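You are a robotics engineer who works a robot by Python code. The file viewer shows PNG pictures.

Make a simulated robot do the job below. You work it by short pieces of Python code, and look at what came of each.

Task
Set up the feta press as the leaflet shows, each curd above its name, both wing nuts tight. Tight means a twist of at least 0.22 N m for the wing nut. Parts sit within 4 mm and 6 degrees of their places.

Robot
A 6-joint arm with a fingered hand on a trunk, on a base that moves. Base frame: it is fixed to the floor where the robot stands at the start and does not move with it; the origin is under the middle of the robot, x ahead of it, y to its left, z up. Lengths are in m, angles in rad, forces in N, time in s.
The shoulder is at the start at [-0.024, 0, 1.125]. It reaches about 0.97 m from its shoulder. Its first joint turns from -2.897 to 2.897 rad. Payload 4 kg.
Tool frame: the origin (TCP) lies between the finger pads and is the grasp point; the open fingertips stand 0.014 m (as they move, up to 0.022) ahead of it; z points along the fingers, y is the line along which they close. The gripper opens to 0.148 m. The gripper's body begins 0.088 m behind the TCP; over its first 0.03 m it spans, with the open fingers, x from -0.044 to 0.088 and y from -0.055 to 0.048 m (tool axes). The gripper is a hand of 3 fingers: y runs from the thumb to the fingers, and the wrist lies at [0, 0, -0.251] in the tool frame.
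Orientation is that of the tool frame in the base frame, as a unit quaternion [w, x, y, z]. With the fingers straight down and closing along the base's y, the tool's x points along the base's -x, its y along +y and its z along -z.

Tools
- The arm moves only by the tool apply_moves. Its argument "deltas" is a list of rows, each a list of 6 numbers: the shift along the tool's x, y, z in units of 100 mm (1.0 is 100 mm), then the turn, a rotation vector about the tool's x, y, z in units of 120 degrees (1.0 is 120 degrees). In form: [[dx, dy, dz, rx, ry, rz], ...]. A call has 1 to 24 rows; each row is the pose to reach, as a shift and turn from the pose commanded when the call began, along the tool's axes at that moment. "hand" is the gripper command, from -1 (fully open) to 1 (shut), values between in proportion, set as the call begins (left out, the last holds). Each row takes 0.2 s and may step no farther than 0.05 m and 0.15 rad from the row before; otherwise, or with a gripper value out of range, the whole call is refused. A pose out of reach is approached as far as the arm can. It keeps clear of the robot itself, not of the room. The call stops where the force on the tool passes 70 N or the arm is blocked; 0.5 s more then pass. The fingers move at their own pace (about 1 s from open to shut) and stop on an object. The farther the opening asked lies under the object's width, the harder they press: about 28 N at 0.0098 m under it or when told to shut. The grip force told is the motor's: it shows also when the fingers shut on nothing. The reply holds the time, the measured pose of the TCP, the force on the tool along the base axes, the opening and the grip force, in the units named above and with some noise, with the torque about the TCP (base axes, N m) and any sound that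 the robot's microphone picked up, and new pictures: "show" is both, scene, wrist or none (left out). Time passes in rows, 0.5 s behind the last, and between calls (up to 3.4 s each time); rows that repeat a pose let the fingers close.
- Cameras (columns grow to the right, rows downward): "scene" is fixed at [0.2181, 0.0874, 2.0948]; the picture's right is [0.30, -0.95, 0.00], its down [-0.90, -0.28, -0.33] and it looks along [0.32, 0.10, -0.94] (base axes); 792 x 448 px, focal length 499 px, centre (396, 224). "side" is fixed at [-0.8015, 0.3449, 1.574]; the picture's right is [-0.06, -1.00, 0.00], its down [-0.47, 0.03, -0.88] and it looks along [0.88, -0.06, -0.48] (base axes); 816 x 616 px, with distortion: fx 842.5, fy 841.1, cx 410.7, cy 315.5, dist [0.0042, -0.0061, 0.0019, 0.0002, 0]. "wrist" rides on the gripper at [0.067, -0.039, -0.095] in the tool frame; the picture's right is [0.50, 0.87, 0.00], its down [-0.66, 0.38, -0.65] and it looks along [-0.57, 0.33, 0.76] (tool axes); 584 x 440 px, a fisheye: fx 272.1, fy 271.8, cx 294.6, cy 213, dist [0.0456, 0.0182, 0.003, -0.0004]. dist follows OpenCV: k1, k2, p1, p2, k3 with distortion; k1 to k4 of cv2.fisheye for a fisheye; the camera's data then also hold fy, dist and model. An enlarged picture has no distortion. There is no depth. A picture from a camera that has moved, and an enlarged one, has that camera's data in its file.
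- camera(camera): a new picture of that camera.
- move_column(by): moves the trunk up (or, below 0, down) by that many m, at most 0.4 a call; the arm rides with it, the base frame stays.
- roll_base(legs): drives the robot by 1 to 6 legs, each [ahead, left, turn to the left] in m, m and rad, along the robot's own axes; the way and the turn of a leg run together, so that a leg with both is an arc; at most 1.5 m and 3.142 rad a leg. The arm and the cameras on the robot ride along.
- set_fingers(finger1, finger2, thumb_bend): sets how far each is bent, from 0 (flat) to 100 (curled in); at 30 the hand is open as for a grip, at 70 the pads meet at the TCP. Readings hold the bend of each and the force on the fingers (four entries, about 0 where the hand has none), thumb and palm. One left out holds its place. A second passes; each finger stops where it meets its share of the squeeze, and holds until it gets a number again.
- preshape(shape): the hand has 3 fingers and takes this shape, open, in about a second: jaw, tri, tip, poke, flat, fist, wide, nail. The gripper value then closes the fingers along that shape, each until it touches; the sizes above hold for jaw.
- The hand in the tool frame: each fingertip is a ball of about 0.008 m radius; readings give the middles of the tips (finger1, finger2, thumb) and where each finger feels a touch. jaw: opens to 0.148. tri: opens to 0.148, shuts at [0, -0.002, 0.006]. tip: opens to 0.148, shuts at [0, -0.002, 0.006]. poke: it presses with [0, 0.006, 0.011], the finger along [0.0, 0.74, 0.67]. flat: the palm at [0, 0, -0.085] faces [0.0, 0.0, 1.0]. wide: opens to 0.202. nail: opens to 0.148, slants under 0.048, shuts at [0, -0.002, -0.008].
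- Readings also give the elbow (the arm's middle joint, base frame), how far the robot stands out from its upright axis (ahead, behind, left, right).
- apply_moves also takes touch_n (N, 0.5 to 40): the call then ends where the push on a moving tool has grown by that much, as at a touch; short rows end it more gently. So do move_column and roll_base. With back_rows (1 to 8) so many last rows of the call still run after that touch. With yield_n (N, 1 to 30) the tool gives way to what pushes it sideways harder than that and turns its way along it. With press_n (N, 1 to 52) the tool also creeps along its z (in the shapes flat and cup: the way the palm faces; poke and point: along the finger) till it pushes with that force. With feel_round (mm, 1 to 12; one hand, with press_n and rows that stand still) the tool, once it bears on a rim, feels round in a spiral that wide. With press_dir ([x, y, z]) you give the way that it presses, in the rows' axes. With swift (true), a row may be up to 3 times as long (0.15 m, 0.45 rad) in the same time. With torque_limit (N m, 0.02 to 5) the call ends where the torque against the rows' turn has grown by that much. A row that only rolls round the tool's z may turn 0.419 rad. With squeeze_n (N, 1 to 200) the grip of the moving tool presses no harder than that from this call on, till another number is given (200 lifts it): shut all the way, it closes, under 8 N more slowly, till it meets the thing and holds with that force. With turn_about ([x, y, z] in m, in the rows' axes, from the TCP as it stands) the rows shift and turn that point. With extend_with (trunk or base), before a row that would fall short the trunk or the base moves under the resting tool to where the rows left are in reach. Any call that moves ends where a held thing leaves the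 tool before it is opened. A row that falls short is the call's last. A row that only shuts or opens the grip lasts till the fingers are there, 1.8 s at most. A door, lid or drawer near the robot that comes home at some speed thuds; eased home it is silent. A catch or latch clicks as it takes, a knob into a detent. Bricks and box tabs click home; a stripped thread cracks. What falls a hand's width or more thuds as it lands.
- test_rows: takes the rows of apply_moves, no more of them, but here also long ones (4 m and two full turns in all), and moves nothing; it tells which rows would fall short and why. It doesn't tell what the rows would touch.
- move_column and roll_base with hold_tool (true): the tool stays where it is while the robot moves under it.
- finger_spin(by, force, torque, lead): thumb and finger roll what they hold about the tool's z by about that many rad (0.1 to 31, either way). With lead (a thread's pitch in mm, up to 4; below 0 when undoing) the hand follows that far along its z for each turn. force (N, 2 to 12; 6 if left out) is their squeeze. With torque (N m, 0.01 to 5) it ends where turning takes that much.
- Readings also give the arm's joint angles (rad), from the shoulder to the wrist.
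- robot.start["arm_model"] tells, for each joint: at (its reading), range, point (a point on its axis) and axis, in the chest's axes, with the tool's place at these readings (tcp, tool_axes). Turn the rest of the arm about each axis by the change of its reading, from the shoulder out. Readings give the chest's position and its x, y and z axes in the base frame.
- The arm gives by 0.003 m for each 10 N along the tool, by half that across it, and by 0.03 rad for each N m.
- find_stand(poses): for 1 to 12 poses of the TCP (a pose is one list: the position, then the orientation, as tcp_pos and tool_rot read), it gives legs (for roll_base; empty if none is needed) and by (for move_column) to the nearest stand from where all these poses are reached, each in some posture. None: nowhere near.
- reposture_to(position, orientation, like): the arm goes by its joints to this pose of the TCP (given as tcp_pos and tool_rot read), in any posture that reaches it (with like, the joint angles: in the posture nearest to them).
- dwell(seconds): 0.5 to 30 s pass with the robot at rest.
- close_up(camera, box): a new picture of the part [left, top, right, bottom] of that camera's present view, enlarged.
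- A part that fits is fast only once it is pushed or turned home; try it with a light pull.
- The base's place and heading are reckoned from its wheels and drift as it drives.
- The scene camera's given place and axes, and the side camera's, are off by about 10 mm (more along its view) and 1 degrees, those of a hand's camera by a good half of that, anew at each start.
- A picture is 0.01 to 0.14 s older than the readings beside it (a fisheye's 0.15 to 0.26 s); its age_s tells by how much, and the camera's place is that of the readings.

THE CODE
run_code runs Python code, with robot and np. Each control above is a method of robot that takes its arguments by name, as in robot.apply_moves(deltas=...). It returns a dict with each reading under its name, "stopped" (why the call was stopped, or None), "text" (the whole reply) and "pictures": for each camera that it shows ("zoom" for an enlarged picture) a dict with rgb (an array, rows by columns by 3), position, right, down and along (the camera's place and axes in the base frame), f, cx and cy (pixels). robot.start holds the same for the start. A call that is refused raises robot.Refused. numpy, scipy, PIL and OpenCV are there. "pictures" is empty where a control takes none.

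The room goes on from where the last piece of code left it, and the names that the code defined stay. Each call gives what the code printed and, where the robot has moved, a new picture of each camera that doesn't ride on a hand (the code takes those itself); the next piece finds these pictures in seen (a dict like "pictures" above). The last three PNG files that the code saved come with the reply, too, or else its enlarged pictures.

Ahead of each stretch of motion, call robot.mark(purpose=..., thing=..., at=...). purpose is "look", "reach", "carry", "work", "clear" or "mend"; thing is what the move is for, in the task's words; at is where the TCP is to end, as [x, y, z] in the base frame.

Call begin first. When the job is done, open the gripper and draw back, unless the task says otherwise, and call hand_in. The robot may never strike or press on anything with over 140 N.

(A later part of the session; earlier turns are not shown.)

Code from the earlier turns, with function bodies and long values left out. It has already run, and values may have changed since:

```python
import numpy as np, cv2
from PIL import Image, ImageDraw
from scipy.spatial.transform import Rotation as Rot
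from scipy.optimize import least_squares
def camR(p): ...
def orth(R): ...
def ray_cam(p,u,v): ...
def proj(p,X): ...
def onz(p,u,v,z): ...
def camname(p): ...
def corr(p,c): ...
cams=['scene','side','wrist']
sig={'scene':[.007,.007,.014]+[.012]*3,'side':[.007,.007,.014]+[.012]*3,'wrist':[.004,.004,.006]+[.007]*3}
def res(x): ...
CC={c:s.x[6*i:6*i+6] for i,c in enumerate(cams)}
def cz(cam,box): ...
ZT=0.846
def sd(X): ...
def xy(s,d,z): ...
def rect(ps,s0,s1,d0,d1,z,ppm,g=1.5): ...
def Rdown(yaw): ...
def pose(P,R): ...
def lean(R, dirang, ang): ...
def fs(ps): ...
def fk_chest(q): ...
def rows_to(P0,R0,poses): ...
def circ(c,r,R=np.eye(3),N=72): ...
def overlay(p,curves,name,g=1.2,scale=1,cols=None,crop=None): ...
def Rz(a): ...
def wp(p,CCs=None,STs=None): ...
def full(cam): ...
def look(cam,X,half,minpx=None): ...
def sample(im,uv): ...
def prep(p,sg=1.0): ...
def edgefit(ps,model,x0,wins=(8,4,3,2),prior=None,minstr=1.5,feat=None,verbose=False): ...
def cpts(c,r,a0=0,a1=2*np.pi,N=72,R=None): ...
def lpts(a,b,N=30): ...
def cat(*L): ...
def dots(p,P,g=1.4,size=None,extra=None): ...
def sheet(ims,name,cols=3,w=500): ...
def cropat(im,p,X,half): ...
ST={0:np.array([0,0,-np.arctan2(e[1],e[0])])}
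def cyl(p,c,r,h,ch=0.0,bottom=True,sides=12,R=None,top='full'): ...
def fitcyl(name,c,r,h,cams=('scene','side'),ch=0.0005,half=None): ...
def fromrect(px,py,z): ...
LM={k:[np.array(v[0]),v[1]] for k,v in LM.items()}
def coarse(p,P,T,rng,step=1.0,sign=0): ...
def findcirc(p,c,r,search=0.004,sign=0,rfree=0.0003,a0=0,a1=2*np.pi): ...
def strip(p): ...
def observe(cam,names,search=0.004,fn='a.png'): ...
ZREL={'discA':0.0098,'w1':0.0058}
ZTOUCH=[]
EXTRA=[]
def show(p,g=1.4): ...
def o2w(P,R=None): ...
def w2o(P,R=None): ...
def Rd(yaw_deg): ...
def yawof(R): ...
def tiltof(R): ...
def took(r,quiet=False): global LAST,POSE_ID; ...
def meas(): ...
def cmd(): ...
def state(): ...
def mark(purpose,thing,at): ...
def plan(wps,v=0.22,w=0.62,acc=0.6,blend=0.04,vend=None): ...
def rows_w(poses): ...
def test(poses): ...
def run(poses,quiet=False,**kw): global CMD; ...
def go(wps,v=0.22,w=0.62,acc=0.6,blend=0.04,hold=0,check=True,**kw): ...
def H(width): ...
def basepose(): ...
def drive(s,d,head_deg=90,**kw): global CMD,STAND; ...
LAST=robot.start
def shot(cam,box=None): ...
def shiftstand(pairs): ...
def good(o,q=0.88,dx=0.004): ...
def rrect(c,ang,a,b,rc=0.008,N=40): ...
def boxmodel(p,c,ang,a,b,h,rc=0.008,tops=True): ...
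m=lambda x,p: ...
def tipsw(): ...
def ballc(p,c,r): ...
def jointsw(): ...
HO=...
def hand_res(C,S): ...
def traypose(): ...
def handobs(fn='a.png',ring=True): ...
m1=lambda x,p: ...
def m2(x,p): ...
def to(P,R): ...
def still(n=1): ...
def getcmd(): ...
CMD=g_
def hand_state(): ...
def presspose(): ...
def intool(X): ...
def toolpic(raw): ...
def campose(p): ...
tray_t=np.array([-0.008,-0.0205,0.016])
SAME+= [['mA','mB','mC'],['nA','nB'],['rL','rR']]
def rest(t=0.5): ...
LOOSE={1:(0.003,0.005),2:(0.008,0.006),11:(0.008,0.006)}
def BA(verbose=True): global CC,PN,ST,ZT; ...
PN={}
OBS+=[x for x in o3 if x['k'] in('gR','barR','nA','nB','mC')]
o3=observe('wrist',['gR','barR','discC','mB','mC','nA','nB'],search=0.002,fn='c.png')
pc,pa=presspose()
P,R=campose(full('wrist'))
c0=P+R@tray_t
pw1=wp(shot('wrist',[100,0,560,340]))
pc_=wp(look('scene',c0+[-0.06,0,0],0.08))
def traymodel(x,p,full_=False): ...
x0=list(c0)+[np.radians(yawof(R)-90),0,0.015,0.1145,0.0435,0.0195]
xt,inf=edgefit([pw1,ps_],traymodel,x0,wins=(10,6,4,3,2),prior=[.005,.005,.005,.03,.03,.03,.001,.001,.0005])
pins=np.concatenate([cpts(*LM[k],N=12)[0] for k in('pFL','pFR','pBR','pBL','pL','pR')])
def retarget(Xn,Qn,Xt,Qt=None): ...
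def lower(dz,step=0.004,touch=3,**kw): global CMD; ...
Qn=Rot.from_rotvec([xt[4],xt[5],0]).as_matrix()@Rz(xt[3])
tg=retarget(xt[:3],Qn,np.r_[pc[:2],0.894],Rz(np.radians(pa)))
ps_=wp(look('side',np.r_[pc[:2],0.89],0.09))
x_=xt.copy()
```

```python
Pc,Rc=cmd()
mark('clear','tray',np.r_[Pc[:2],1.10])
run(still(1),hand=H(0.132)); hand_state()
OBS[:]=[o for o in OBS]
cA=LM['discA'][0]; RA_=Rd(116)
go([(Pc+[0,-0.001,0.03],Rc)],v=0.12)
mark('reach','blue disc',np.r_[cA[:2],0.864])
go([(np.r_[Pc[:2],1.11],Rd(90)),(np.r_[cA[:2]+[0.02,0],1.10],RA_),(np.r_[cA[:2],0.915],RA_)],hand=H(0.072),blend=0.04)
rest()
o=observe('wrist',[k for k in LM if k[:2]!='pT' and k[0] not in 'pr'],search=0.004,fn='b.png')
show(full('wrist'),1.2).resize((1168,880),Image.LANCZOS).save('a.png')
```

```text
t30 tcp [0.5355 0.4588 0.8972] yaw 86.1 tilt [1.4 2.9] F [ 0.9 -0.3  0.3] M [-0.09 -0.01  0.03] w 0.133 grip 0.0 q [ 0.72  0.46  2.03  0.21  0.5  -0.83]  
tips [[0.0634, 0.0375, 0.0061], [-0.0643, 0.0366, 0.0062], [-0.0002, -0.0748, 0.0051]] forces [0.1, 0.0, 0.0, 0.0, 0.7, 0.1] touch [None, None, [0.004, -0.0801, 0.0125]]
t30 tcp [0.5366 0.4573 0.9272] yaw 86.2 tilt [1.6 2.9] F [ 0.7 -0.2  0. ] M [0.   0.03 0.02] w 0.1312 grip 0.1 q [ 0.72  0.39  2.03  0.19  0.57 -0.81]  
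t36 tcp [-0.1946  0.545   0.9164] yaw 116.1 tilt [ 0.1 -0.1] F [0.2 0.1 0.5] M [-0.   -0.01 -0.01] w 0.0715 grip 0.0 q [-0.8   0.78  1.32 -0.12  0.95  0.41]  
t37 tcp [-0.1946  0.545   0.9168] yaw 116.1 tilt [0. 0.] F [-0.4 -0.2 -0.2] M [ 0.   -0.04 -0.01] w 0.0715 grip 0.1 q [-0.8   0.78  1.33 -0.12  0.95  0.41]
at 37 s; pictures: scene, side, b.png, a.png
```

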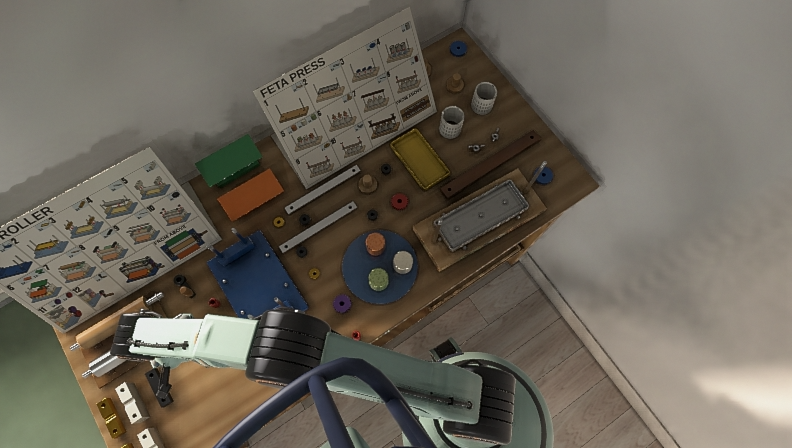

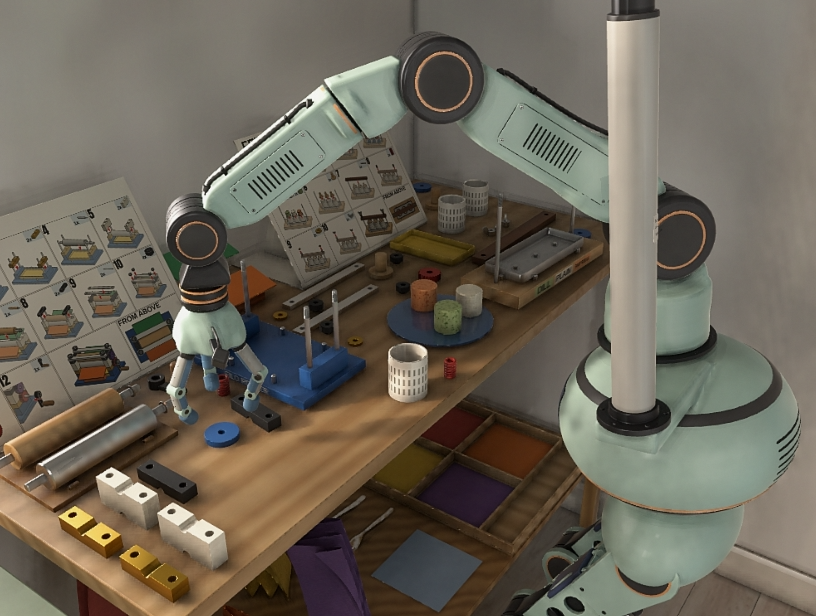

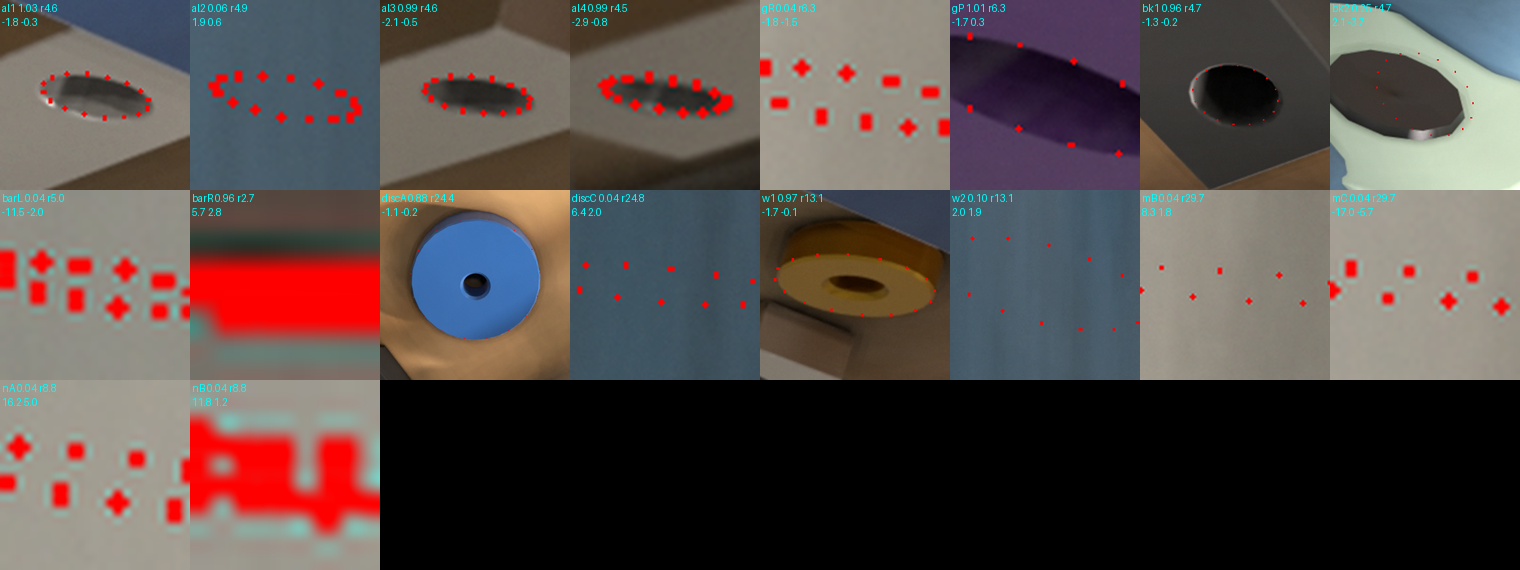

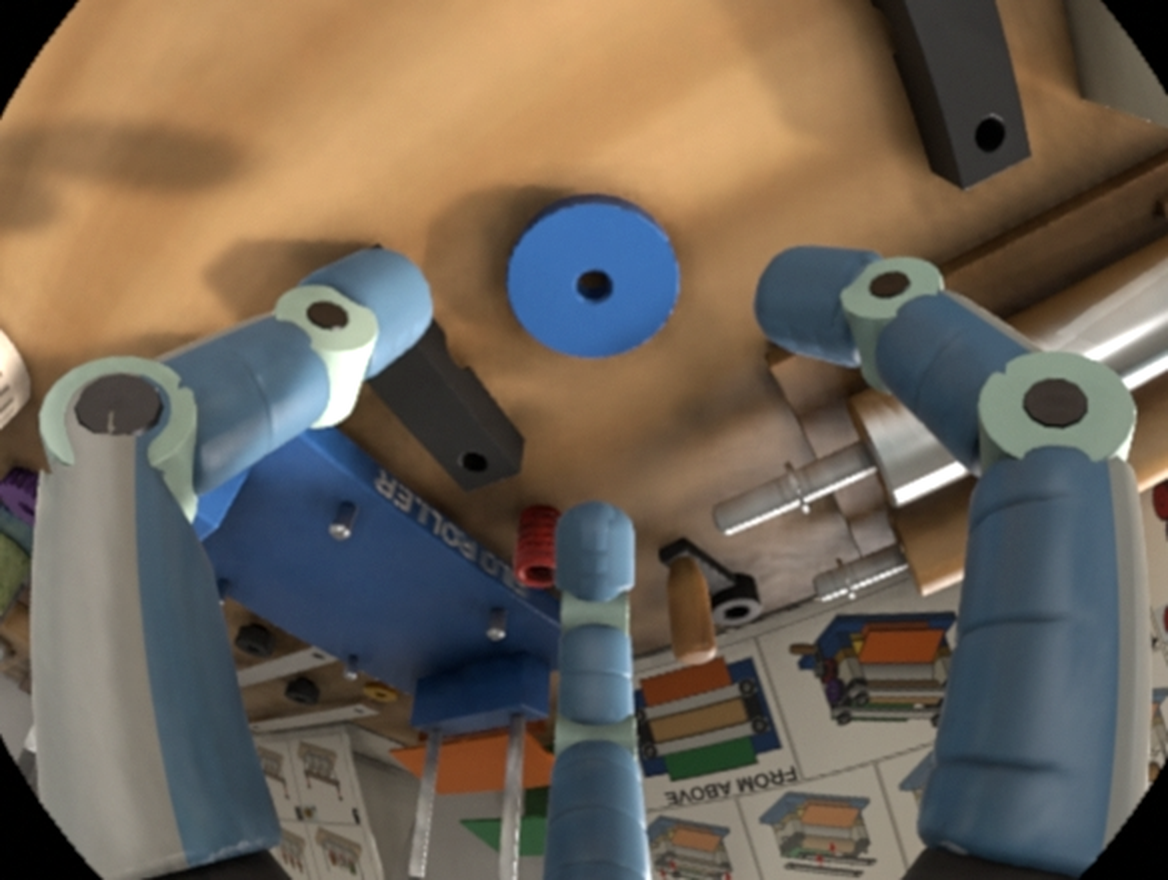

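```python
OBS+=[x for x in o if x['k'] in('al1','al3','al4','gP','bk1','discA','w1')]
pc,pa=presspose()
for i,k in enumerate(('pU1','pU2','pU3')): LM[k]=[np.r_[pc[:2],0.879+0.0105]+Rz(np.radians(pa))@[(i-1)*0.0715,0,0],0.0036]
o1=observe('scene',['pU1','pU2','pU3','pFL','pFR','pL','pR'],fn='b.png'); OBS+=o1[:3]
SAME.append(['pU1','pU2','pU3']); ZREL['pU1']=0.0295+0.0105
BA(); pc,pa=presspose(); print(pc,pa,[Rz(-np.radians(pa))@(LM[k][0]-pc)*1e3 for k in('pU1','pU2','pU3')])
def now():
    return campose(full('wrist'))
def seecirc(c,r,search=0.004,sign=0,a0=0,a1=2*np.pi,rfree=0.0005):
    p=wp(look('wrist',c,r*1.3+search,minpx=30)); c1,r1,q=findcirc(p,c,r,search,sign,rfree,a0,a1)
    return c1,r1,q,cropat(dots(p,cpts(c1,r1,N=36)[0]),p,c1,r*1.5+0.003)
def aim(X):
    """commanded position that brings the TCP to the seen point X"""
    return np.array(X)+cmd()[0]-now()[0]
c1,r1,q,im=seecirc(*LM['discA']); print(c1,r1,q,LM['discA'][0],now()[0],cmd()[0])
go([(aim(np.r_[c1[:2],ZT+0.0155]),None)],v=0.10); hand_state()
def grip(n,rows=1):
    r=run(still(rows),hand=1,squeeze_n=n,quiet=True)
    for i in range(3):
        if r['finger_force']>0.8*n: break
        r=run(still(2),quiet=True)
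    state(); hand_state(); return r
grip(10)
P,R=meas(); pz2=wp(look('side',P,0.05)); overlay(pz2,[ballc(pz2,t,0.008) for t in tipsw()],'c.png',scale=1.3)
show(full('wrist'),1.2).resize((1168,880),Image.LANCZOS).save('a.png')
```

```text
scene [ -1.8   0.4  30.7 -10.9  11.2   2.9] +- [2.5 3.  1.3 2.2 2.1 1.6]
side [ 0.6  3.5 11.1  2.3 -0.2 -2. ] +- [2.4 1.6 2.4 0.8 1.6 1.3]
wrist [ 1.2 -2.3 15.7  3.8 -4.5  5.2] +- [1.3 1.3 1.1 1.  1.2 1.2]
stand 1 [ 0.0038 -0.0056  0.0266]
ZT 0.8495 +- 0.0007; median err 0.07 mm []
  pose 1 [ 0.6  0.7 -0.  -0.3 -1.  -1.4]
  pose 2 [-1.   0.9 -2.2 -2.3 -4.  -1.1]
  pose 11 [-0.   4.6 -2.9 -0.2  1.  -0.1]
  pose 12 [ 0.  -0.2  0.2  0.2  0.  -0.1]
  pose 19 [-0.   0.  -0.  -0.1 -0.1  0. ]
[0.5444 0.4371 0.8884] -4.37813395702604 [array([-71.1585,   0.7109,   1.0947]), array([0.8712, 0.7659, 1.0949]), array([72.843 ,  0.9277,  1.0949])]
[-0.1945  0.5441  0.8594] 0.02437380867715645 0.9722222222222222 [-0.1944  0.5441  0.8594] [-0.1926  0.5443  0.917 ] [-0.1931  0.5447  0.915 ]
t38 tcp [-0.1949  0.544   0.8643] yaw 116.0 tilt [-0.1  0.1] F [0.9 0.1 2.4] M [0.07 0.06 0.  ] w 0.0716 grip 0.1 q [-0.8   0.86  1.33 -0.13  0.86  0.41]  
tips [[0.0373, 0.0213, 0.0055], [-0.0385, 0.0226, 0.0058], [-0.0001, -0.0443, 0.0056]] forces [1.8, 1.3, 0.1, 0.1, 0.0, 0.0] touch [[0.0396, 0.02, 0.0149], [-0.0393, 0.0215, 0.015], None]
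t40 tcp [-0.1951  0.5436  0.8642] yaw 116.1 tilt [0. 0.] F [ 1.  -1.1  3.1] M [-0.02 -0.03  0.  ] w 0.0463 grip 10.4 q [-0.8   0.86  1.33 -0.13  0.87  0.41]  
tips [[0.0261, 0.0148, 0.0053], [-0.0281, 0.0164, 0.0047], [-0.001, -0.0286, 0.0061]] forces [3.3, 3.2, 0.0, 0.0, 3.7, 0.0] touch [[0.0228, 0.0124, 0.0093], [-0.0243, 0.0123, 0.0079], [0.0001, -0.0262, 0.0081]]
at 40 s; pictures: scene, side, b.png, c.png, a.png
```

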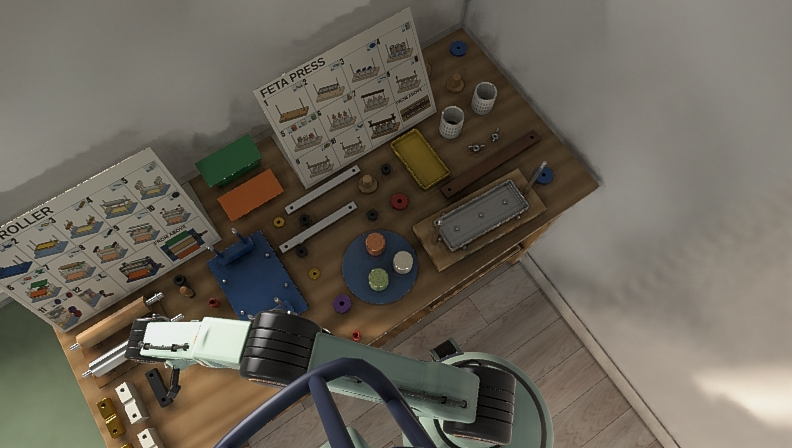

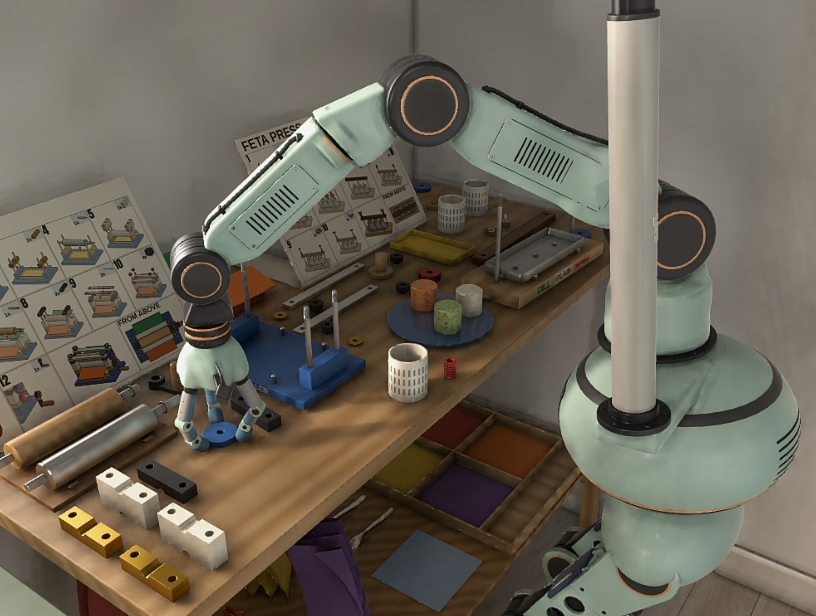

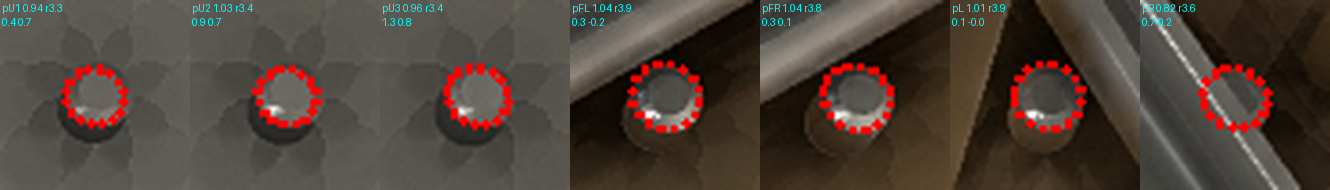

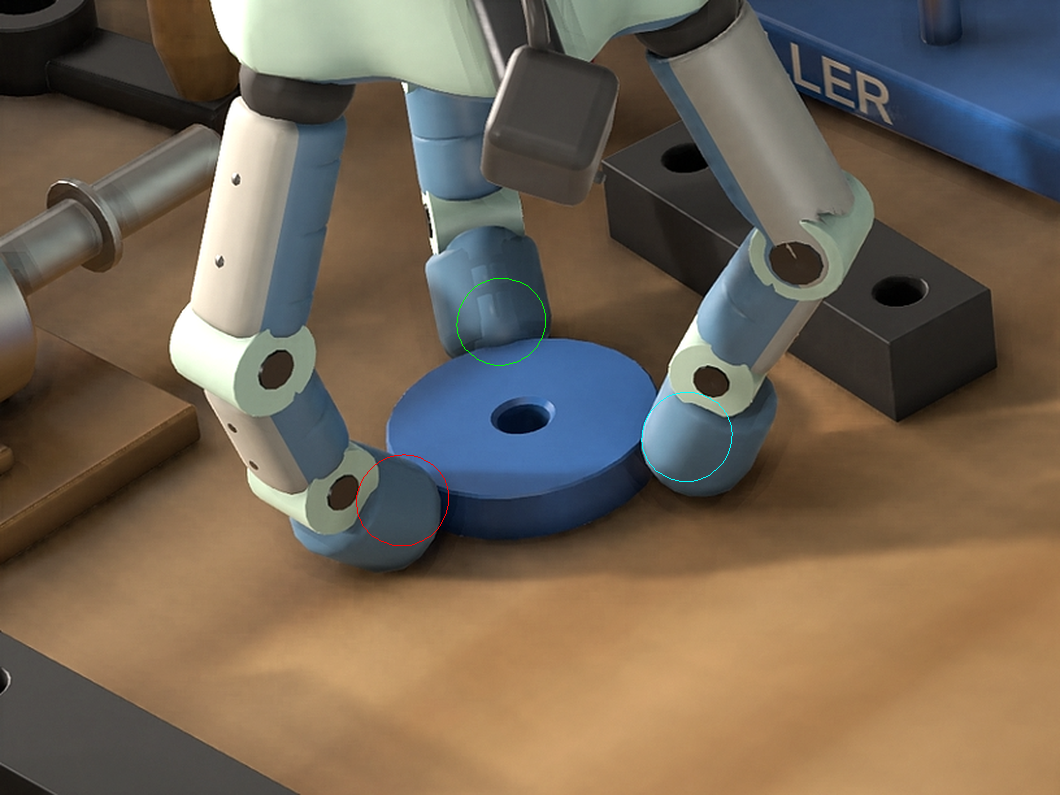

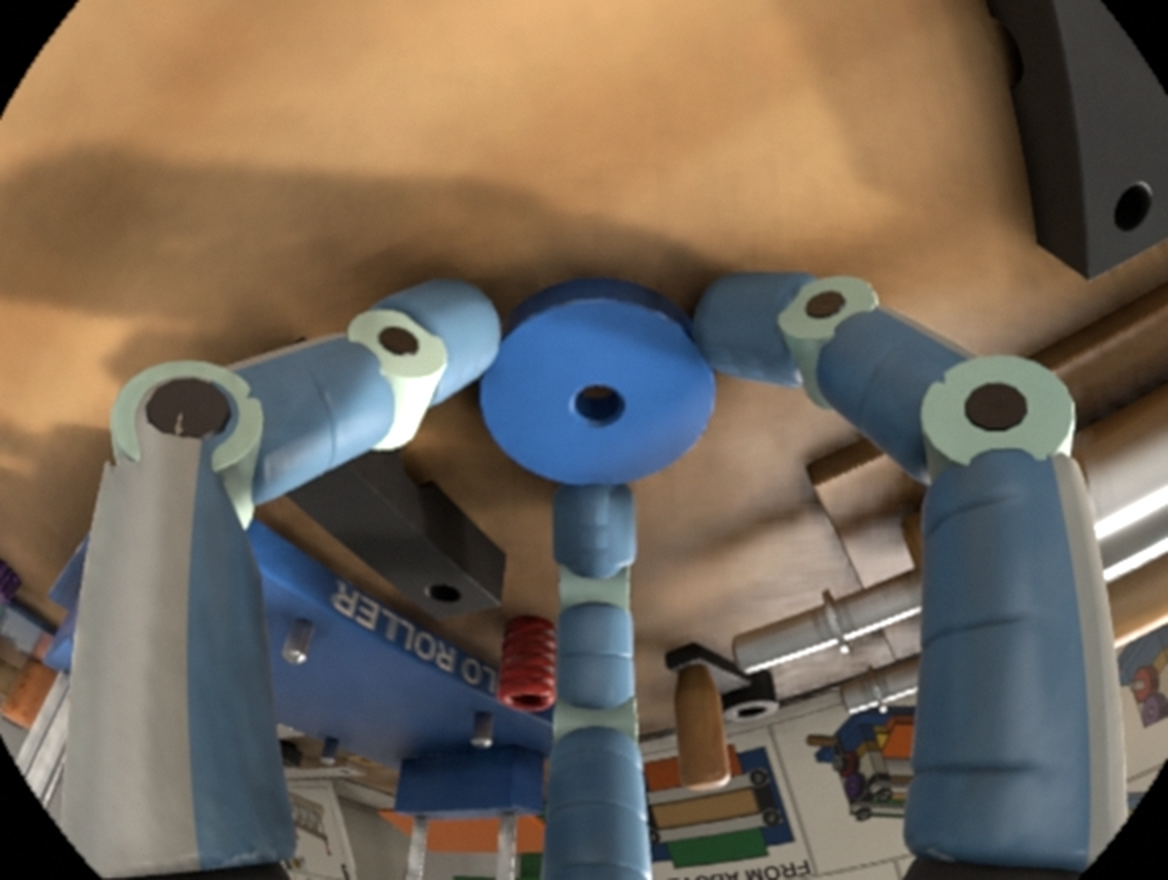

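```python
for k in ('discA',): SAME[3]=['discA','discB','discC']
GONE={'discA','pT1','pT2','pT3'}
Pc,Rc=cmd(); U=LM['pU3'][0]
mark('carry','blue disc',np.r_[U[:2],0.905])
go([(Pc+[0,0,0.04],None)],v=0.12,acc=0.4)
hand_state()
assert LAST['finger_force']>6 and LAST['width']>0.04
Rp=Rd(pa+120)
go([(np.r_[Pc[:2]+[0.01,-0.01],1.11],None),(np.r_[U[:2],1.11],Rp),(np.r_[U[:2],0.925],Rp)],acc=0.5)
rest(); hand_state()
show(full('wrist'),1.3).resize((1168,880),Image.LANCZOS).save('a.png')
P,R=now(); show(look('side',P,0.05)).save('b.png')
```

```text
t40 tcp [-0.1947  0.5447  0.9032] yaw 116.1 tilt [0. 0.] F [ 0.5 -0.5  0.4] M [ 0.    0.03 -0.02] w 0.046 grip 10.2 q [-0.8   0.8   1.32 -0.12  0.93  0.41]  
tips [[0.0261, 0.0148, 0.0053], [-0.0272, 0.016, 0.0054], [-0.0005, -0.0281, 0.0046]] forces [7.8, 8.3, 0.0, 0.0, 8.6, 0.0] touch [[0.0204, 0.0121, 0.0045], [-0.0219, 0.0131, 0.0049], [0.0, -0.0228, 0.0053]]
t47 tcp [0.616  0.4314 0.9255] yaw 115.6 tilt [ 0.2 -0. ] F [0.3 0.8 0.8] M [-0.   -0.01  0.05] w 0.0453 grip 9.5 q [ 0.87  0.51  1.84  0.15  0.71 -1.44]  
t48 tcp [0.6161 0.4314 0.9259] yaw 115.6 tilt [0.3 0. ] F [0.3 0.7 0.1] M [-0.03  0.02  0.02] w 0.0453 grip 9.6 q [ 0.87  0.51  1.84  0.15  0.71 -1.44]  
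tips [[0.0248, 0.0138, 0.0046], [-0.0272, 0.0152, 0.0049], [-0.0004, -0.0293, 0.0053]] forces [6.8, 8.3, 0.0, 0.1, 9.3, 0.1] touch [[0.0203, 0.0105, 0.005], [-0.0227, 0.012, 0.0043], [-0.001, -0.0239, 0.0059]]
at 48 s; pictures: scene, side, a.png, b.png
```

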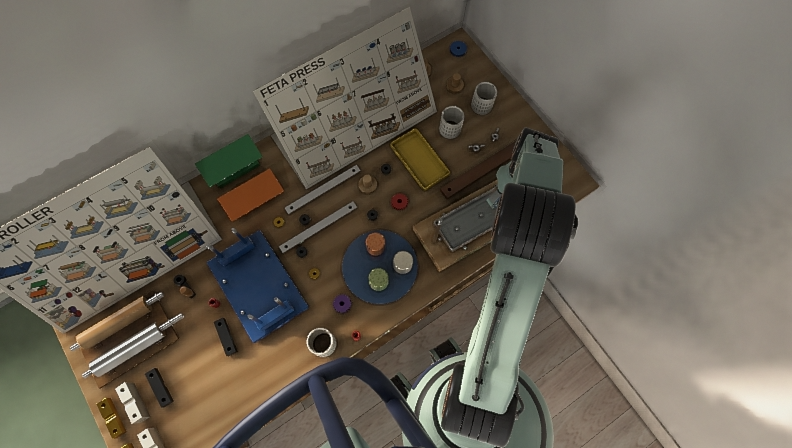

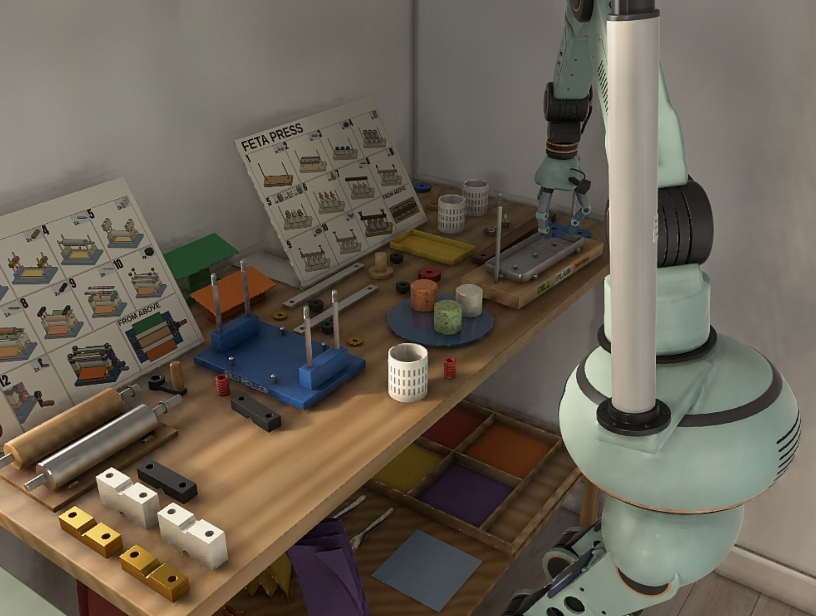

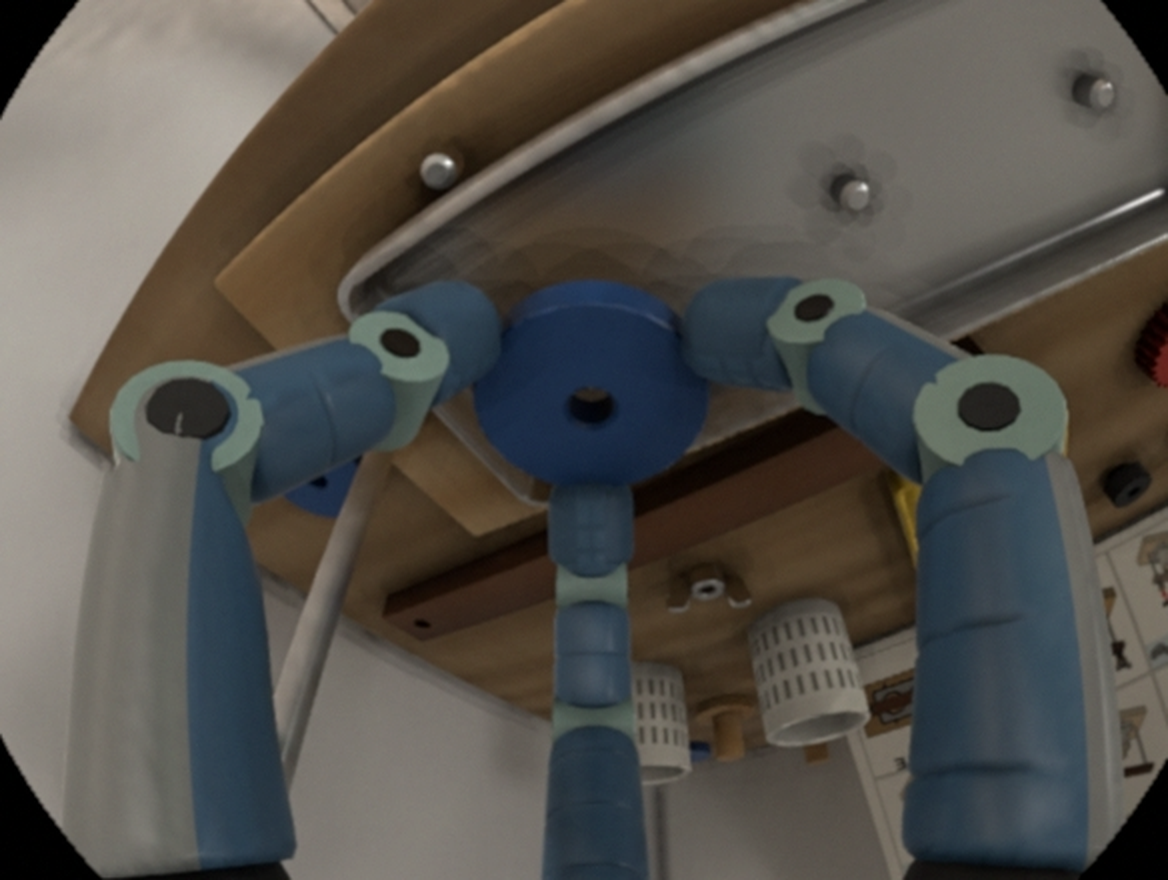

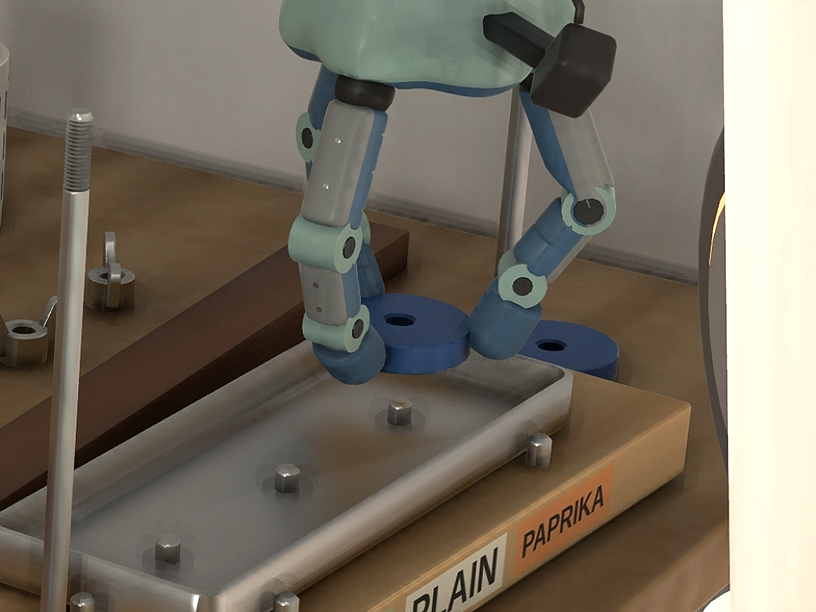

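```python
o=observe('wrist',['pU1','pU2','pFR','nA','mB','barR','gR'],search=0.003,fn='b.png')
OBS+=[x for x in o if x['q']>0.6 and x['k']!='gR']; BA()
def tiltR(x): return Rot.from_rotvec([x[0],x[1],0]).as_matrix()
def heldcyl(c0,r,h,cams_=('wrist','side'),ch=0.0004,hole=None,fn='a.png',tiltp=0.03,search=0.004,bottom=True,ns=0,zp=0.003,a_w=None):
    ps=[look(cm,np.array(c0)-[0,0,h/2],max(r,h/2)*1.35+search,minpx=30 if cm=='wrist' else None) for cm in cams_]; ps=[wp(p) for p in ps if p is not None]
    def m(x,p):
        Q=tiltR(x[3:5]); L=[cyl(p,x[:3],r,h,ch,bottom,ns,Q)]
        if hole: L.append(cpts(x[:3],hole,N=30,R=Q))
        return cat(*L)
    x0=np.r_[c0,0,0]; p=ps[0]; ppm=p['f']/np.linalg.norm(np.array(c0)-p['position']); sh,_=coarse(p,*m(x0,p),search*ppm,max(1,search*ppm/15))
    x0[:3]=onz(p,*(proj(p,c0)+sh),c0[2])
    x,inf=edgefit(ps,m,x0,wins=(9,6,4,3,2),prior=[.005,.005,zp,tiltp,tiltp])
    sheet([cropat(dots(p,m(x,p)[0],1.7),p,x[:3]-[0,0,h/2],max(r,h/2)*1.5) for p in ps],fn,3,520)
    print('held: top',x[:3],'tilt deg',np.degrees(x[3:]),'inl %.2f'%inf['inl'],'in tool',now()[1].T@(x[:3]-now()[0])*1e3); return x
P,R=now(); RD=0.0244
x=heldcyl(P+R@[0,0,0.005],RD,0.0098,hole=0.0057)
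print(LM['pU3'][0],x[:3]-LM['pU3'][0])
```

```text
scene [ -2.5  -1.6  30.9 -11.3  12.5   3.8] +- [2.3 2.5 1.  1.9 1.9 1.2]
side [-0.8  3.3 12.8  2.6  0.8 -1. ] +- [1.9 1.4 1.9 0.7 1.2 1.2]
wrist [ 0.4 -1.7 16.8  3.1 -5.2  6.4] +- [0.9 0.9 0.8 0.9 0.9 0.8]
stand 1 [ 0.004  -0.0046  0.0267]
ZT 0.8495 +- 0.0007; median err 0.07 mm []
  pose 2 [-0.5  1.2 -2.3 -1.7 -3.5 -0.9]
  pose 11 [-0.1  4.5 -2.9  0.1  0.9  0.2]
  pose 12 [-0.  -0.2  0.1  0.4 -0.1  0.1]
  pose 19 [-0.   0.1 -0.1 -0.1 -0.1  0.1]
  pose 26 [ 0.1  0.   0.1 -0.3  0.1 -0.1]
held: top [0.6185 0.4356 0.9204] tilt deg [0.565  0.8848] inl 0.65 in tool [-2.1301  1.0603  5.6392]
[0.6187 0.433  0.8897] [-0.0002  0.0026  0.0307]
at 48 s; pictures: b.png, a.png
```

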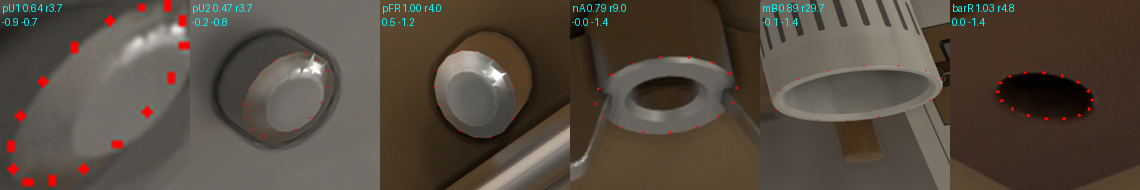

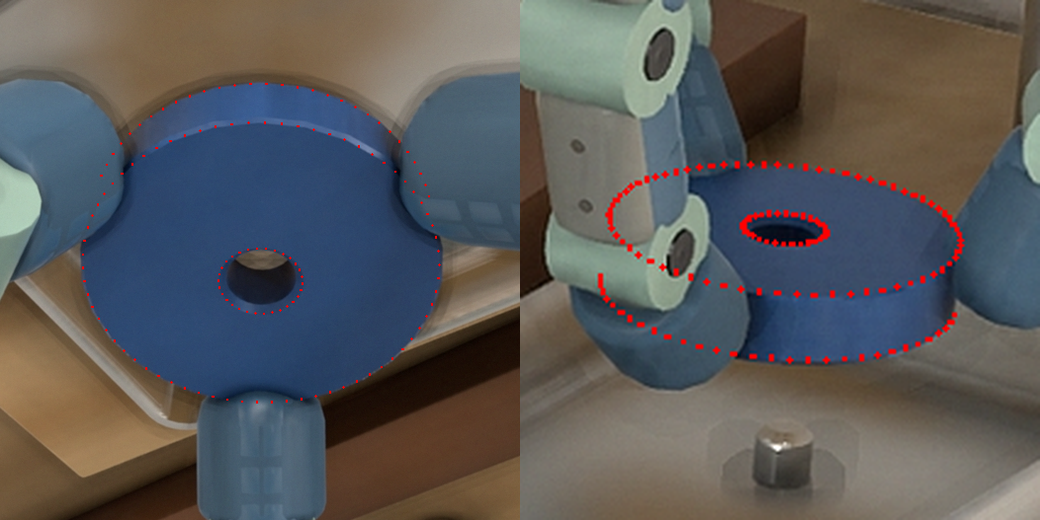

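```python
U=LM['pU3'][0]
tg=retarget(x[:3],None,np.r_[U[:2],0.895+0.0098])
mark('carry','blue disc',tg[0]-[0,0,0.012])
go([tg],v=0.06)
r=lower(0.015,step=0.003,touch=3); hand_state()
P,R=now(); show(look('side',P,0.05)).save('b.png'); show(full('wrist'),1.3).resize((1168,880),Image.LANCZOS).save('a.png')
```

```text
t49 tcp [0.6167 0.4315 0.9094] yaw 115.6 tilt [0.3 0. ] F [0.5 0.2 0. ] M [ 0.01  0.01 -0.01] w 0.0452 grip 9.8 q [ 0.87  0.54  1.85  0.16  0.67 -1.45]  
t50 tcp [0.6164 0.429  0.8993] yaw 115.6 tilt [0.3 0.2] F [-0.  -0.4  1.5] M [ 0.03 -0.02  0.01] w 0.0447 grip 10.4 q [ 0.87  0.56  1.85  0.17  0.65 -1.45] STOP: stopped in row 5: the force on the tool changed by as much as was asked; the commanded pose now lies on the row's line, as far along as the tool got 
  went down 12.3 mm
tips [[0.0248, 0.0138, 0.0046], [-0.0272, 0.0152, 0.0049], [-0.0004, -0.0293, 0.0053]] forces [6.5, 10.3, 0.0, 0.0, 9.9, 0.1] touch [[0.0203, 0.0112, 0.0046], [-0.0251, 0.014, 0.0042], [-0.0006, -0.0238, 0.0059]]
at 50 s; pictures: scene, side, b.png, a.png
```

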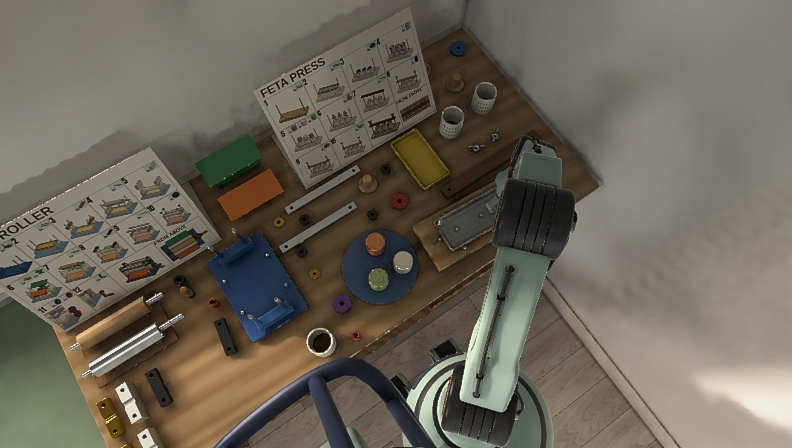

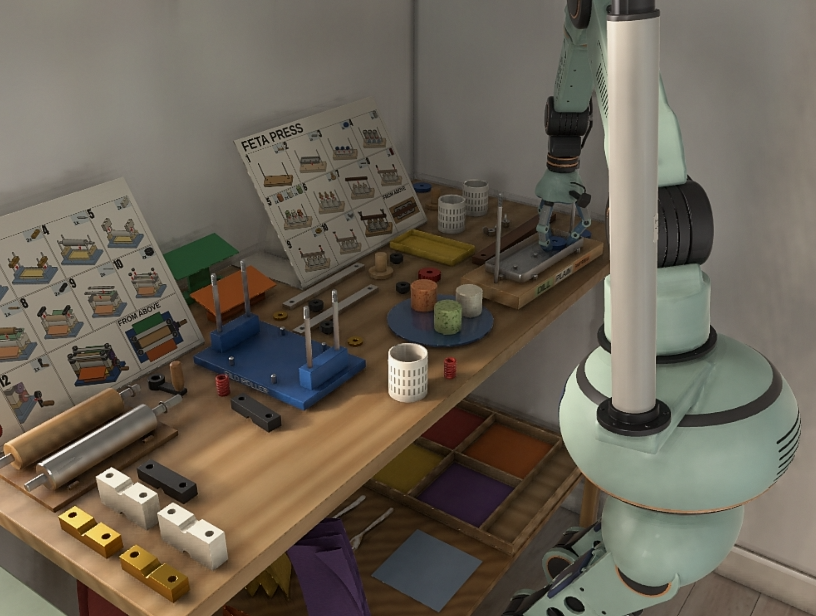

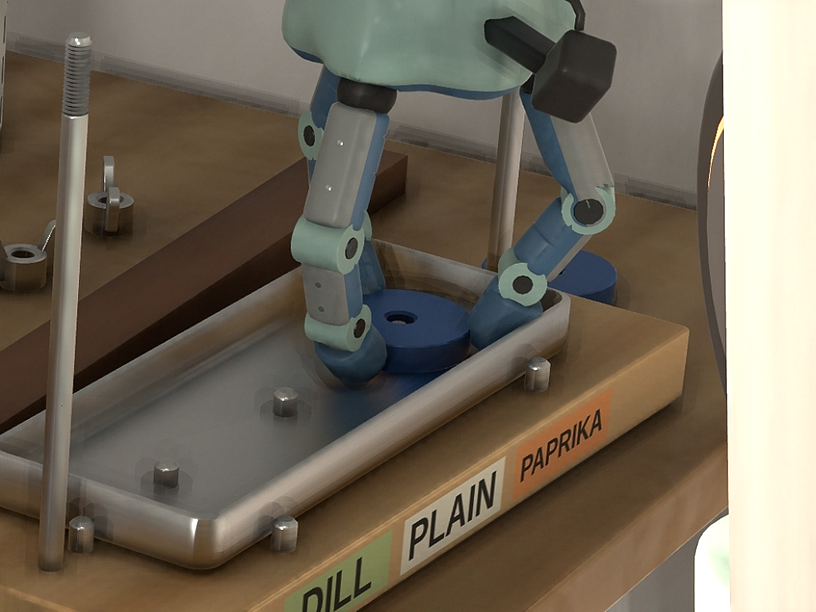

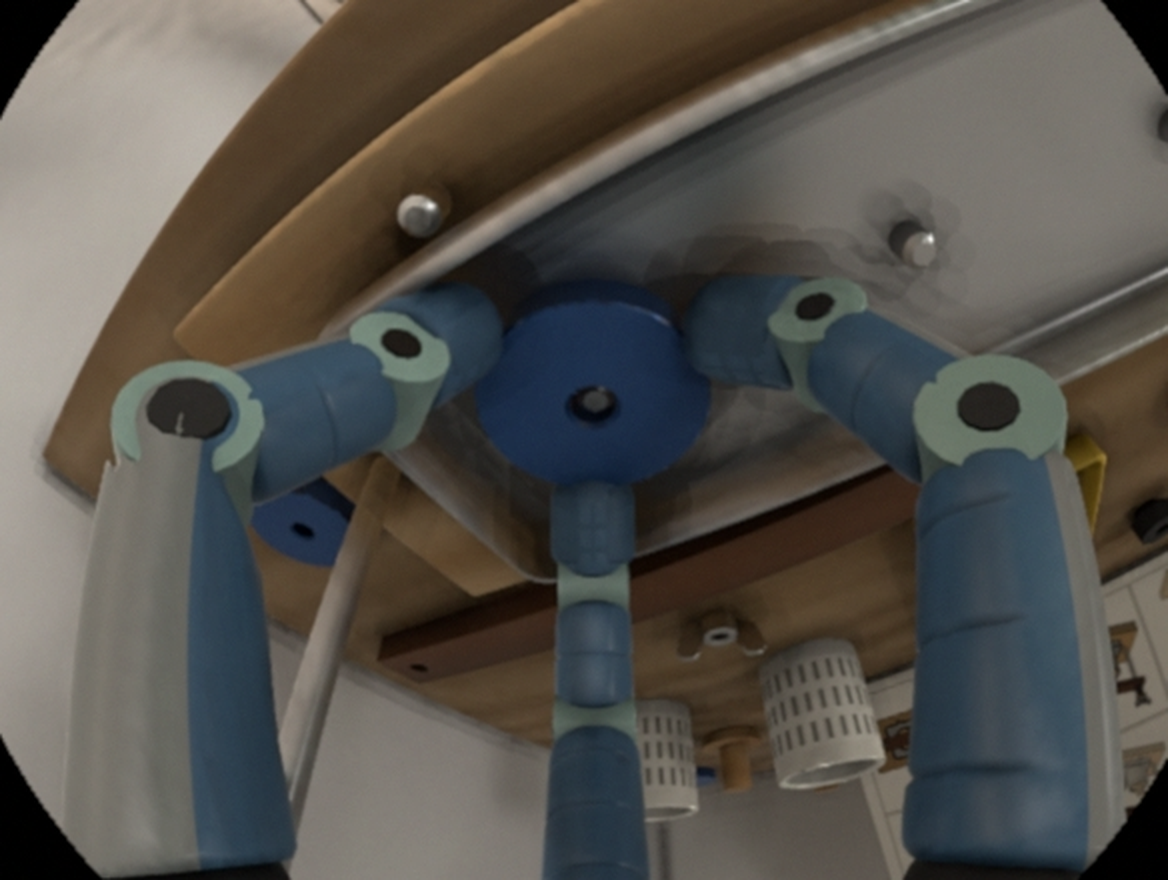

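```python
Pc,Rc=cmd()
mark('clear','blue disc',np.r_[Pc[:2],1.10])
run([(Pc+[0,0,z],Rc) for z in (0.0005,0.001,0.002,0.003)],hand=H(0.053)); hand_state()
cB=LM['discB'][0]; RB=Rd(150)
go([(Pc+[0,0,0.03],Rc)],v=0.10)
mark('reach','blue disc',np.r_[cB[:2],0.865])
go([(np.r_[Pc[:2],1.115],Rc),(np.r_[cB[:2],1.115],RB),(np.r_[cB[:2],0.915],RB)],hand=H(0.066),blend=0.03)
rest()
c1,r1,q,im=seecirc(*LM['discB']); print(c1,r1,q,LM['discB'][0],now()[0],cmd()[0]); im.save('c.png')
show(full('wrist'),1.3).resize((1168,880),Image.LANCZOS).save('a.png')
show(look('side',LM['pU3'][0],0.05)).save('b.png')
```

```text
t52 tcp [0.618  0.4297 0.9004] yaw 115.6 tilt [0.3 0.2] F [ 0.3 -2.8  2.1] M [ 0.05 -0.04 -0.07] w 0.0522 grip 0.1 q [ 0.87  0.55  1.85  0.17  0.65 -1.45]  
tips [[0.0287, 0.016, 0.0045], [-0.0303, 0.0162, 0.0055], [0.0, -0.0337, 0.0056]] forces [0.0, 3.7, 0.0, 0.1, 0.1, 0.1] touch [None, [-0.0402, 0.0264, 0.0017], None]
t53 tcp [0.6162 0.4329 0.9279] yaw 115.6 tilt [0.3 0. ] F [0.1 0.1 0.2] M [-0.01  0.03  0.  ] w 0.0528 grip 0.0 q [ 0.87  0.5   1.84  0.15  0.71 -1.44]  
t57 tcp [0.7636 0.4407 0.9152] yaw 150.0 tilt [ 0.1 -0.1] F [ 0.5 -1.2  0.2] M [ 0.03 -0.02  0.02] w 0.0654 grip 0.0 q [ 1.01  0.82  1.3   0.13  0.96 -2.14]  
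t57 tcp [0.764  0.4406 0.9153] yaw 149.9 tilt [0.1 0.1] F [-0.5 -0.4  0. ] M [-0.03 -0.01  0.  ] w 0.0654 grip 0.0 q [ 1.02  0.82  1.3   0.13  0.96 -2.14]  
[0.7649 0.4406 0.8594] 0.02462359200029043 0.5555555555555556 [0.7648 0.4418 0.8594] [0.7648 0.4416 0.9148] [0.7648 0.4418 0.915 ]
at 57 s; pictures: scene, side, c.png, a.png, b.png
```

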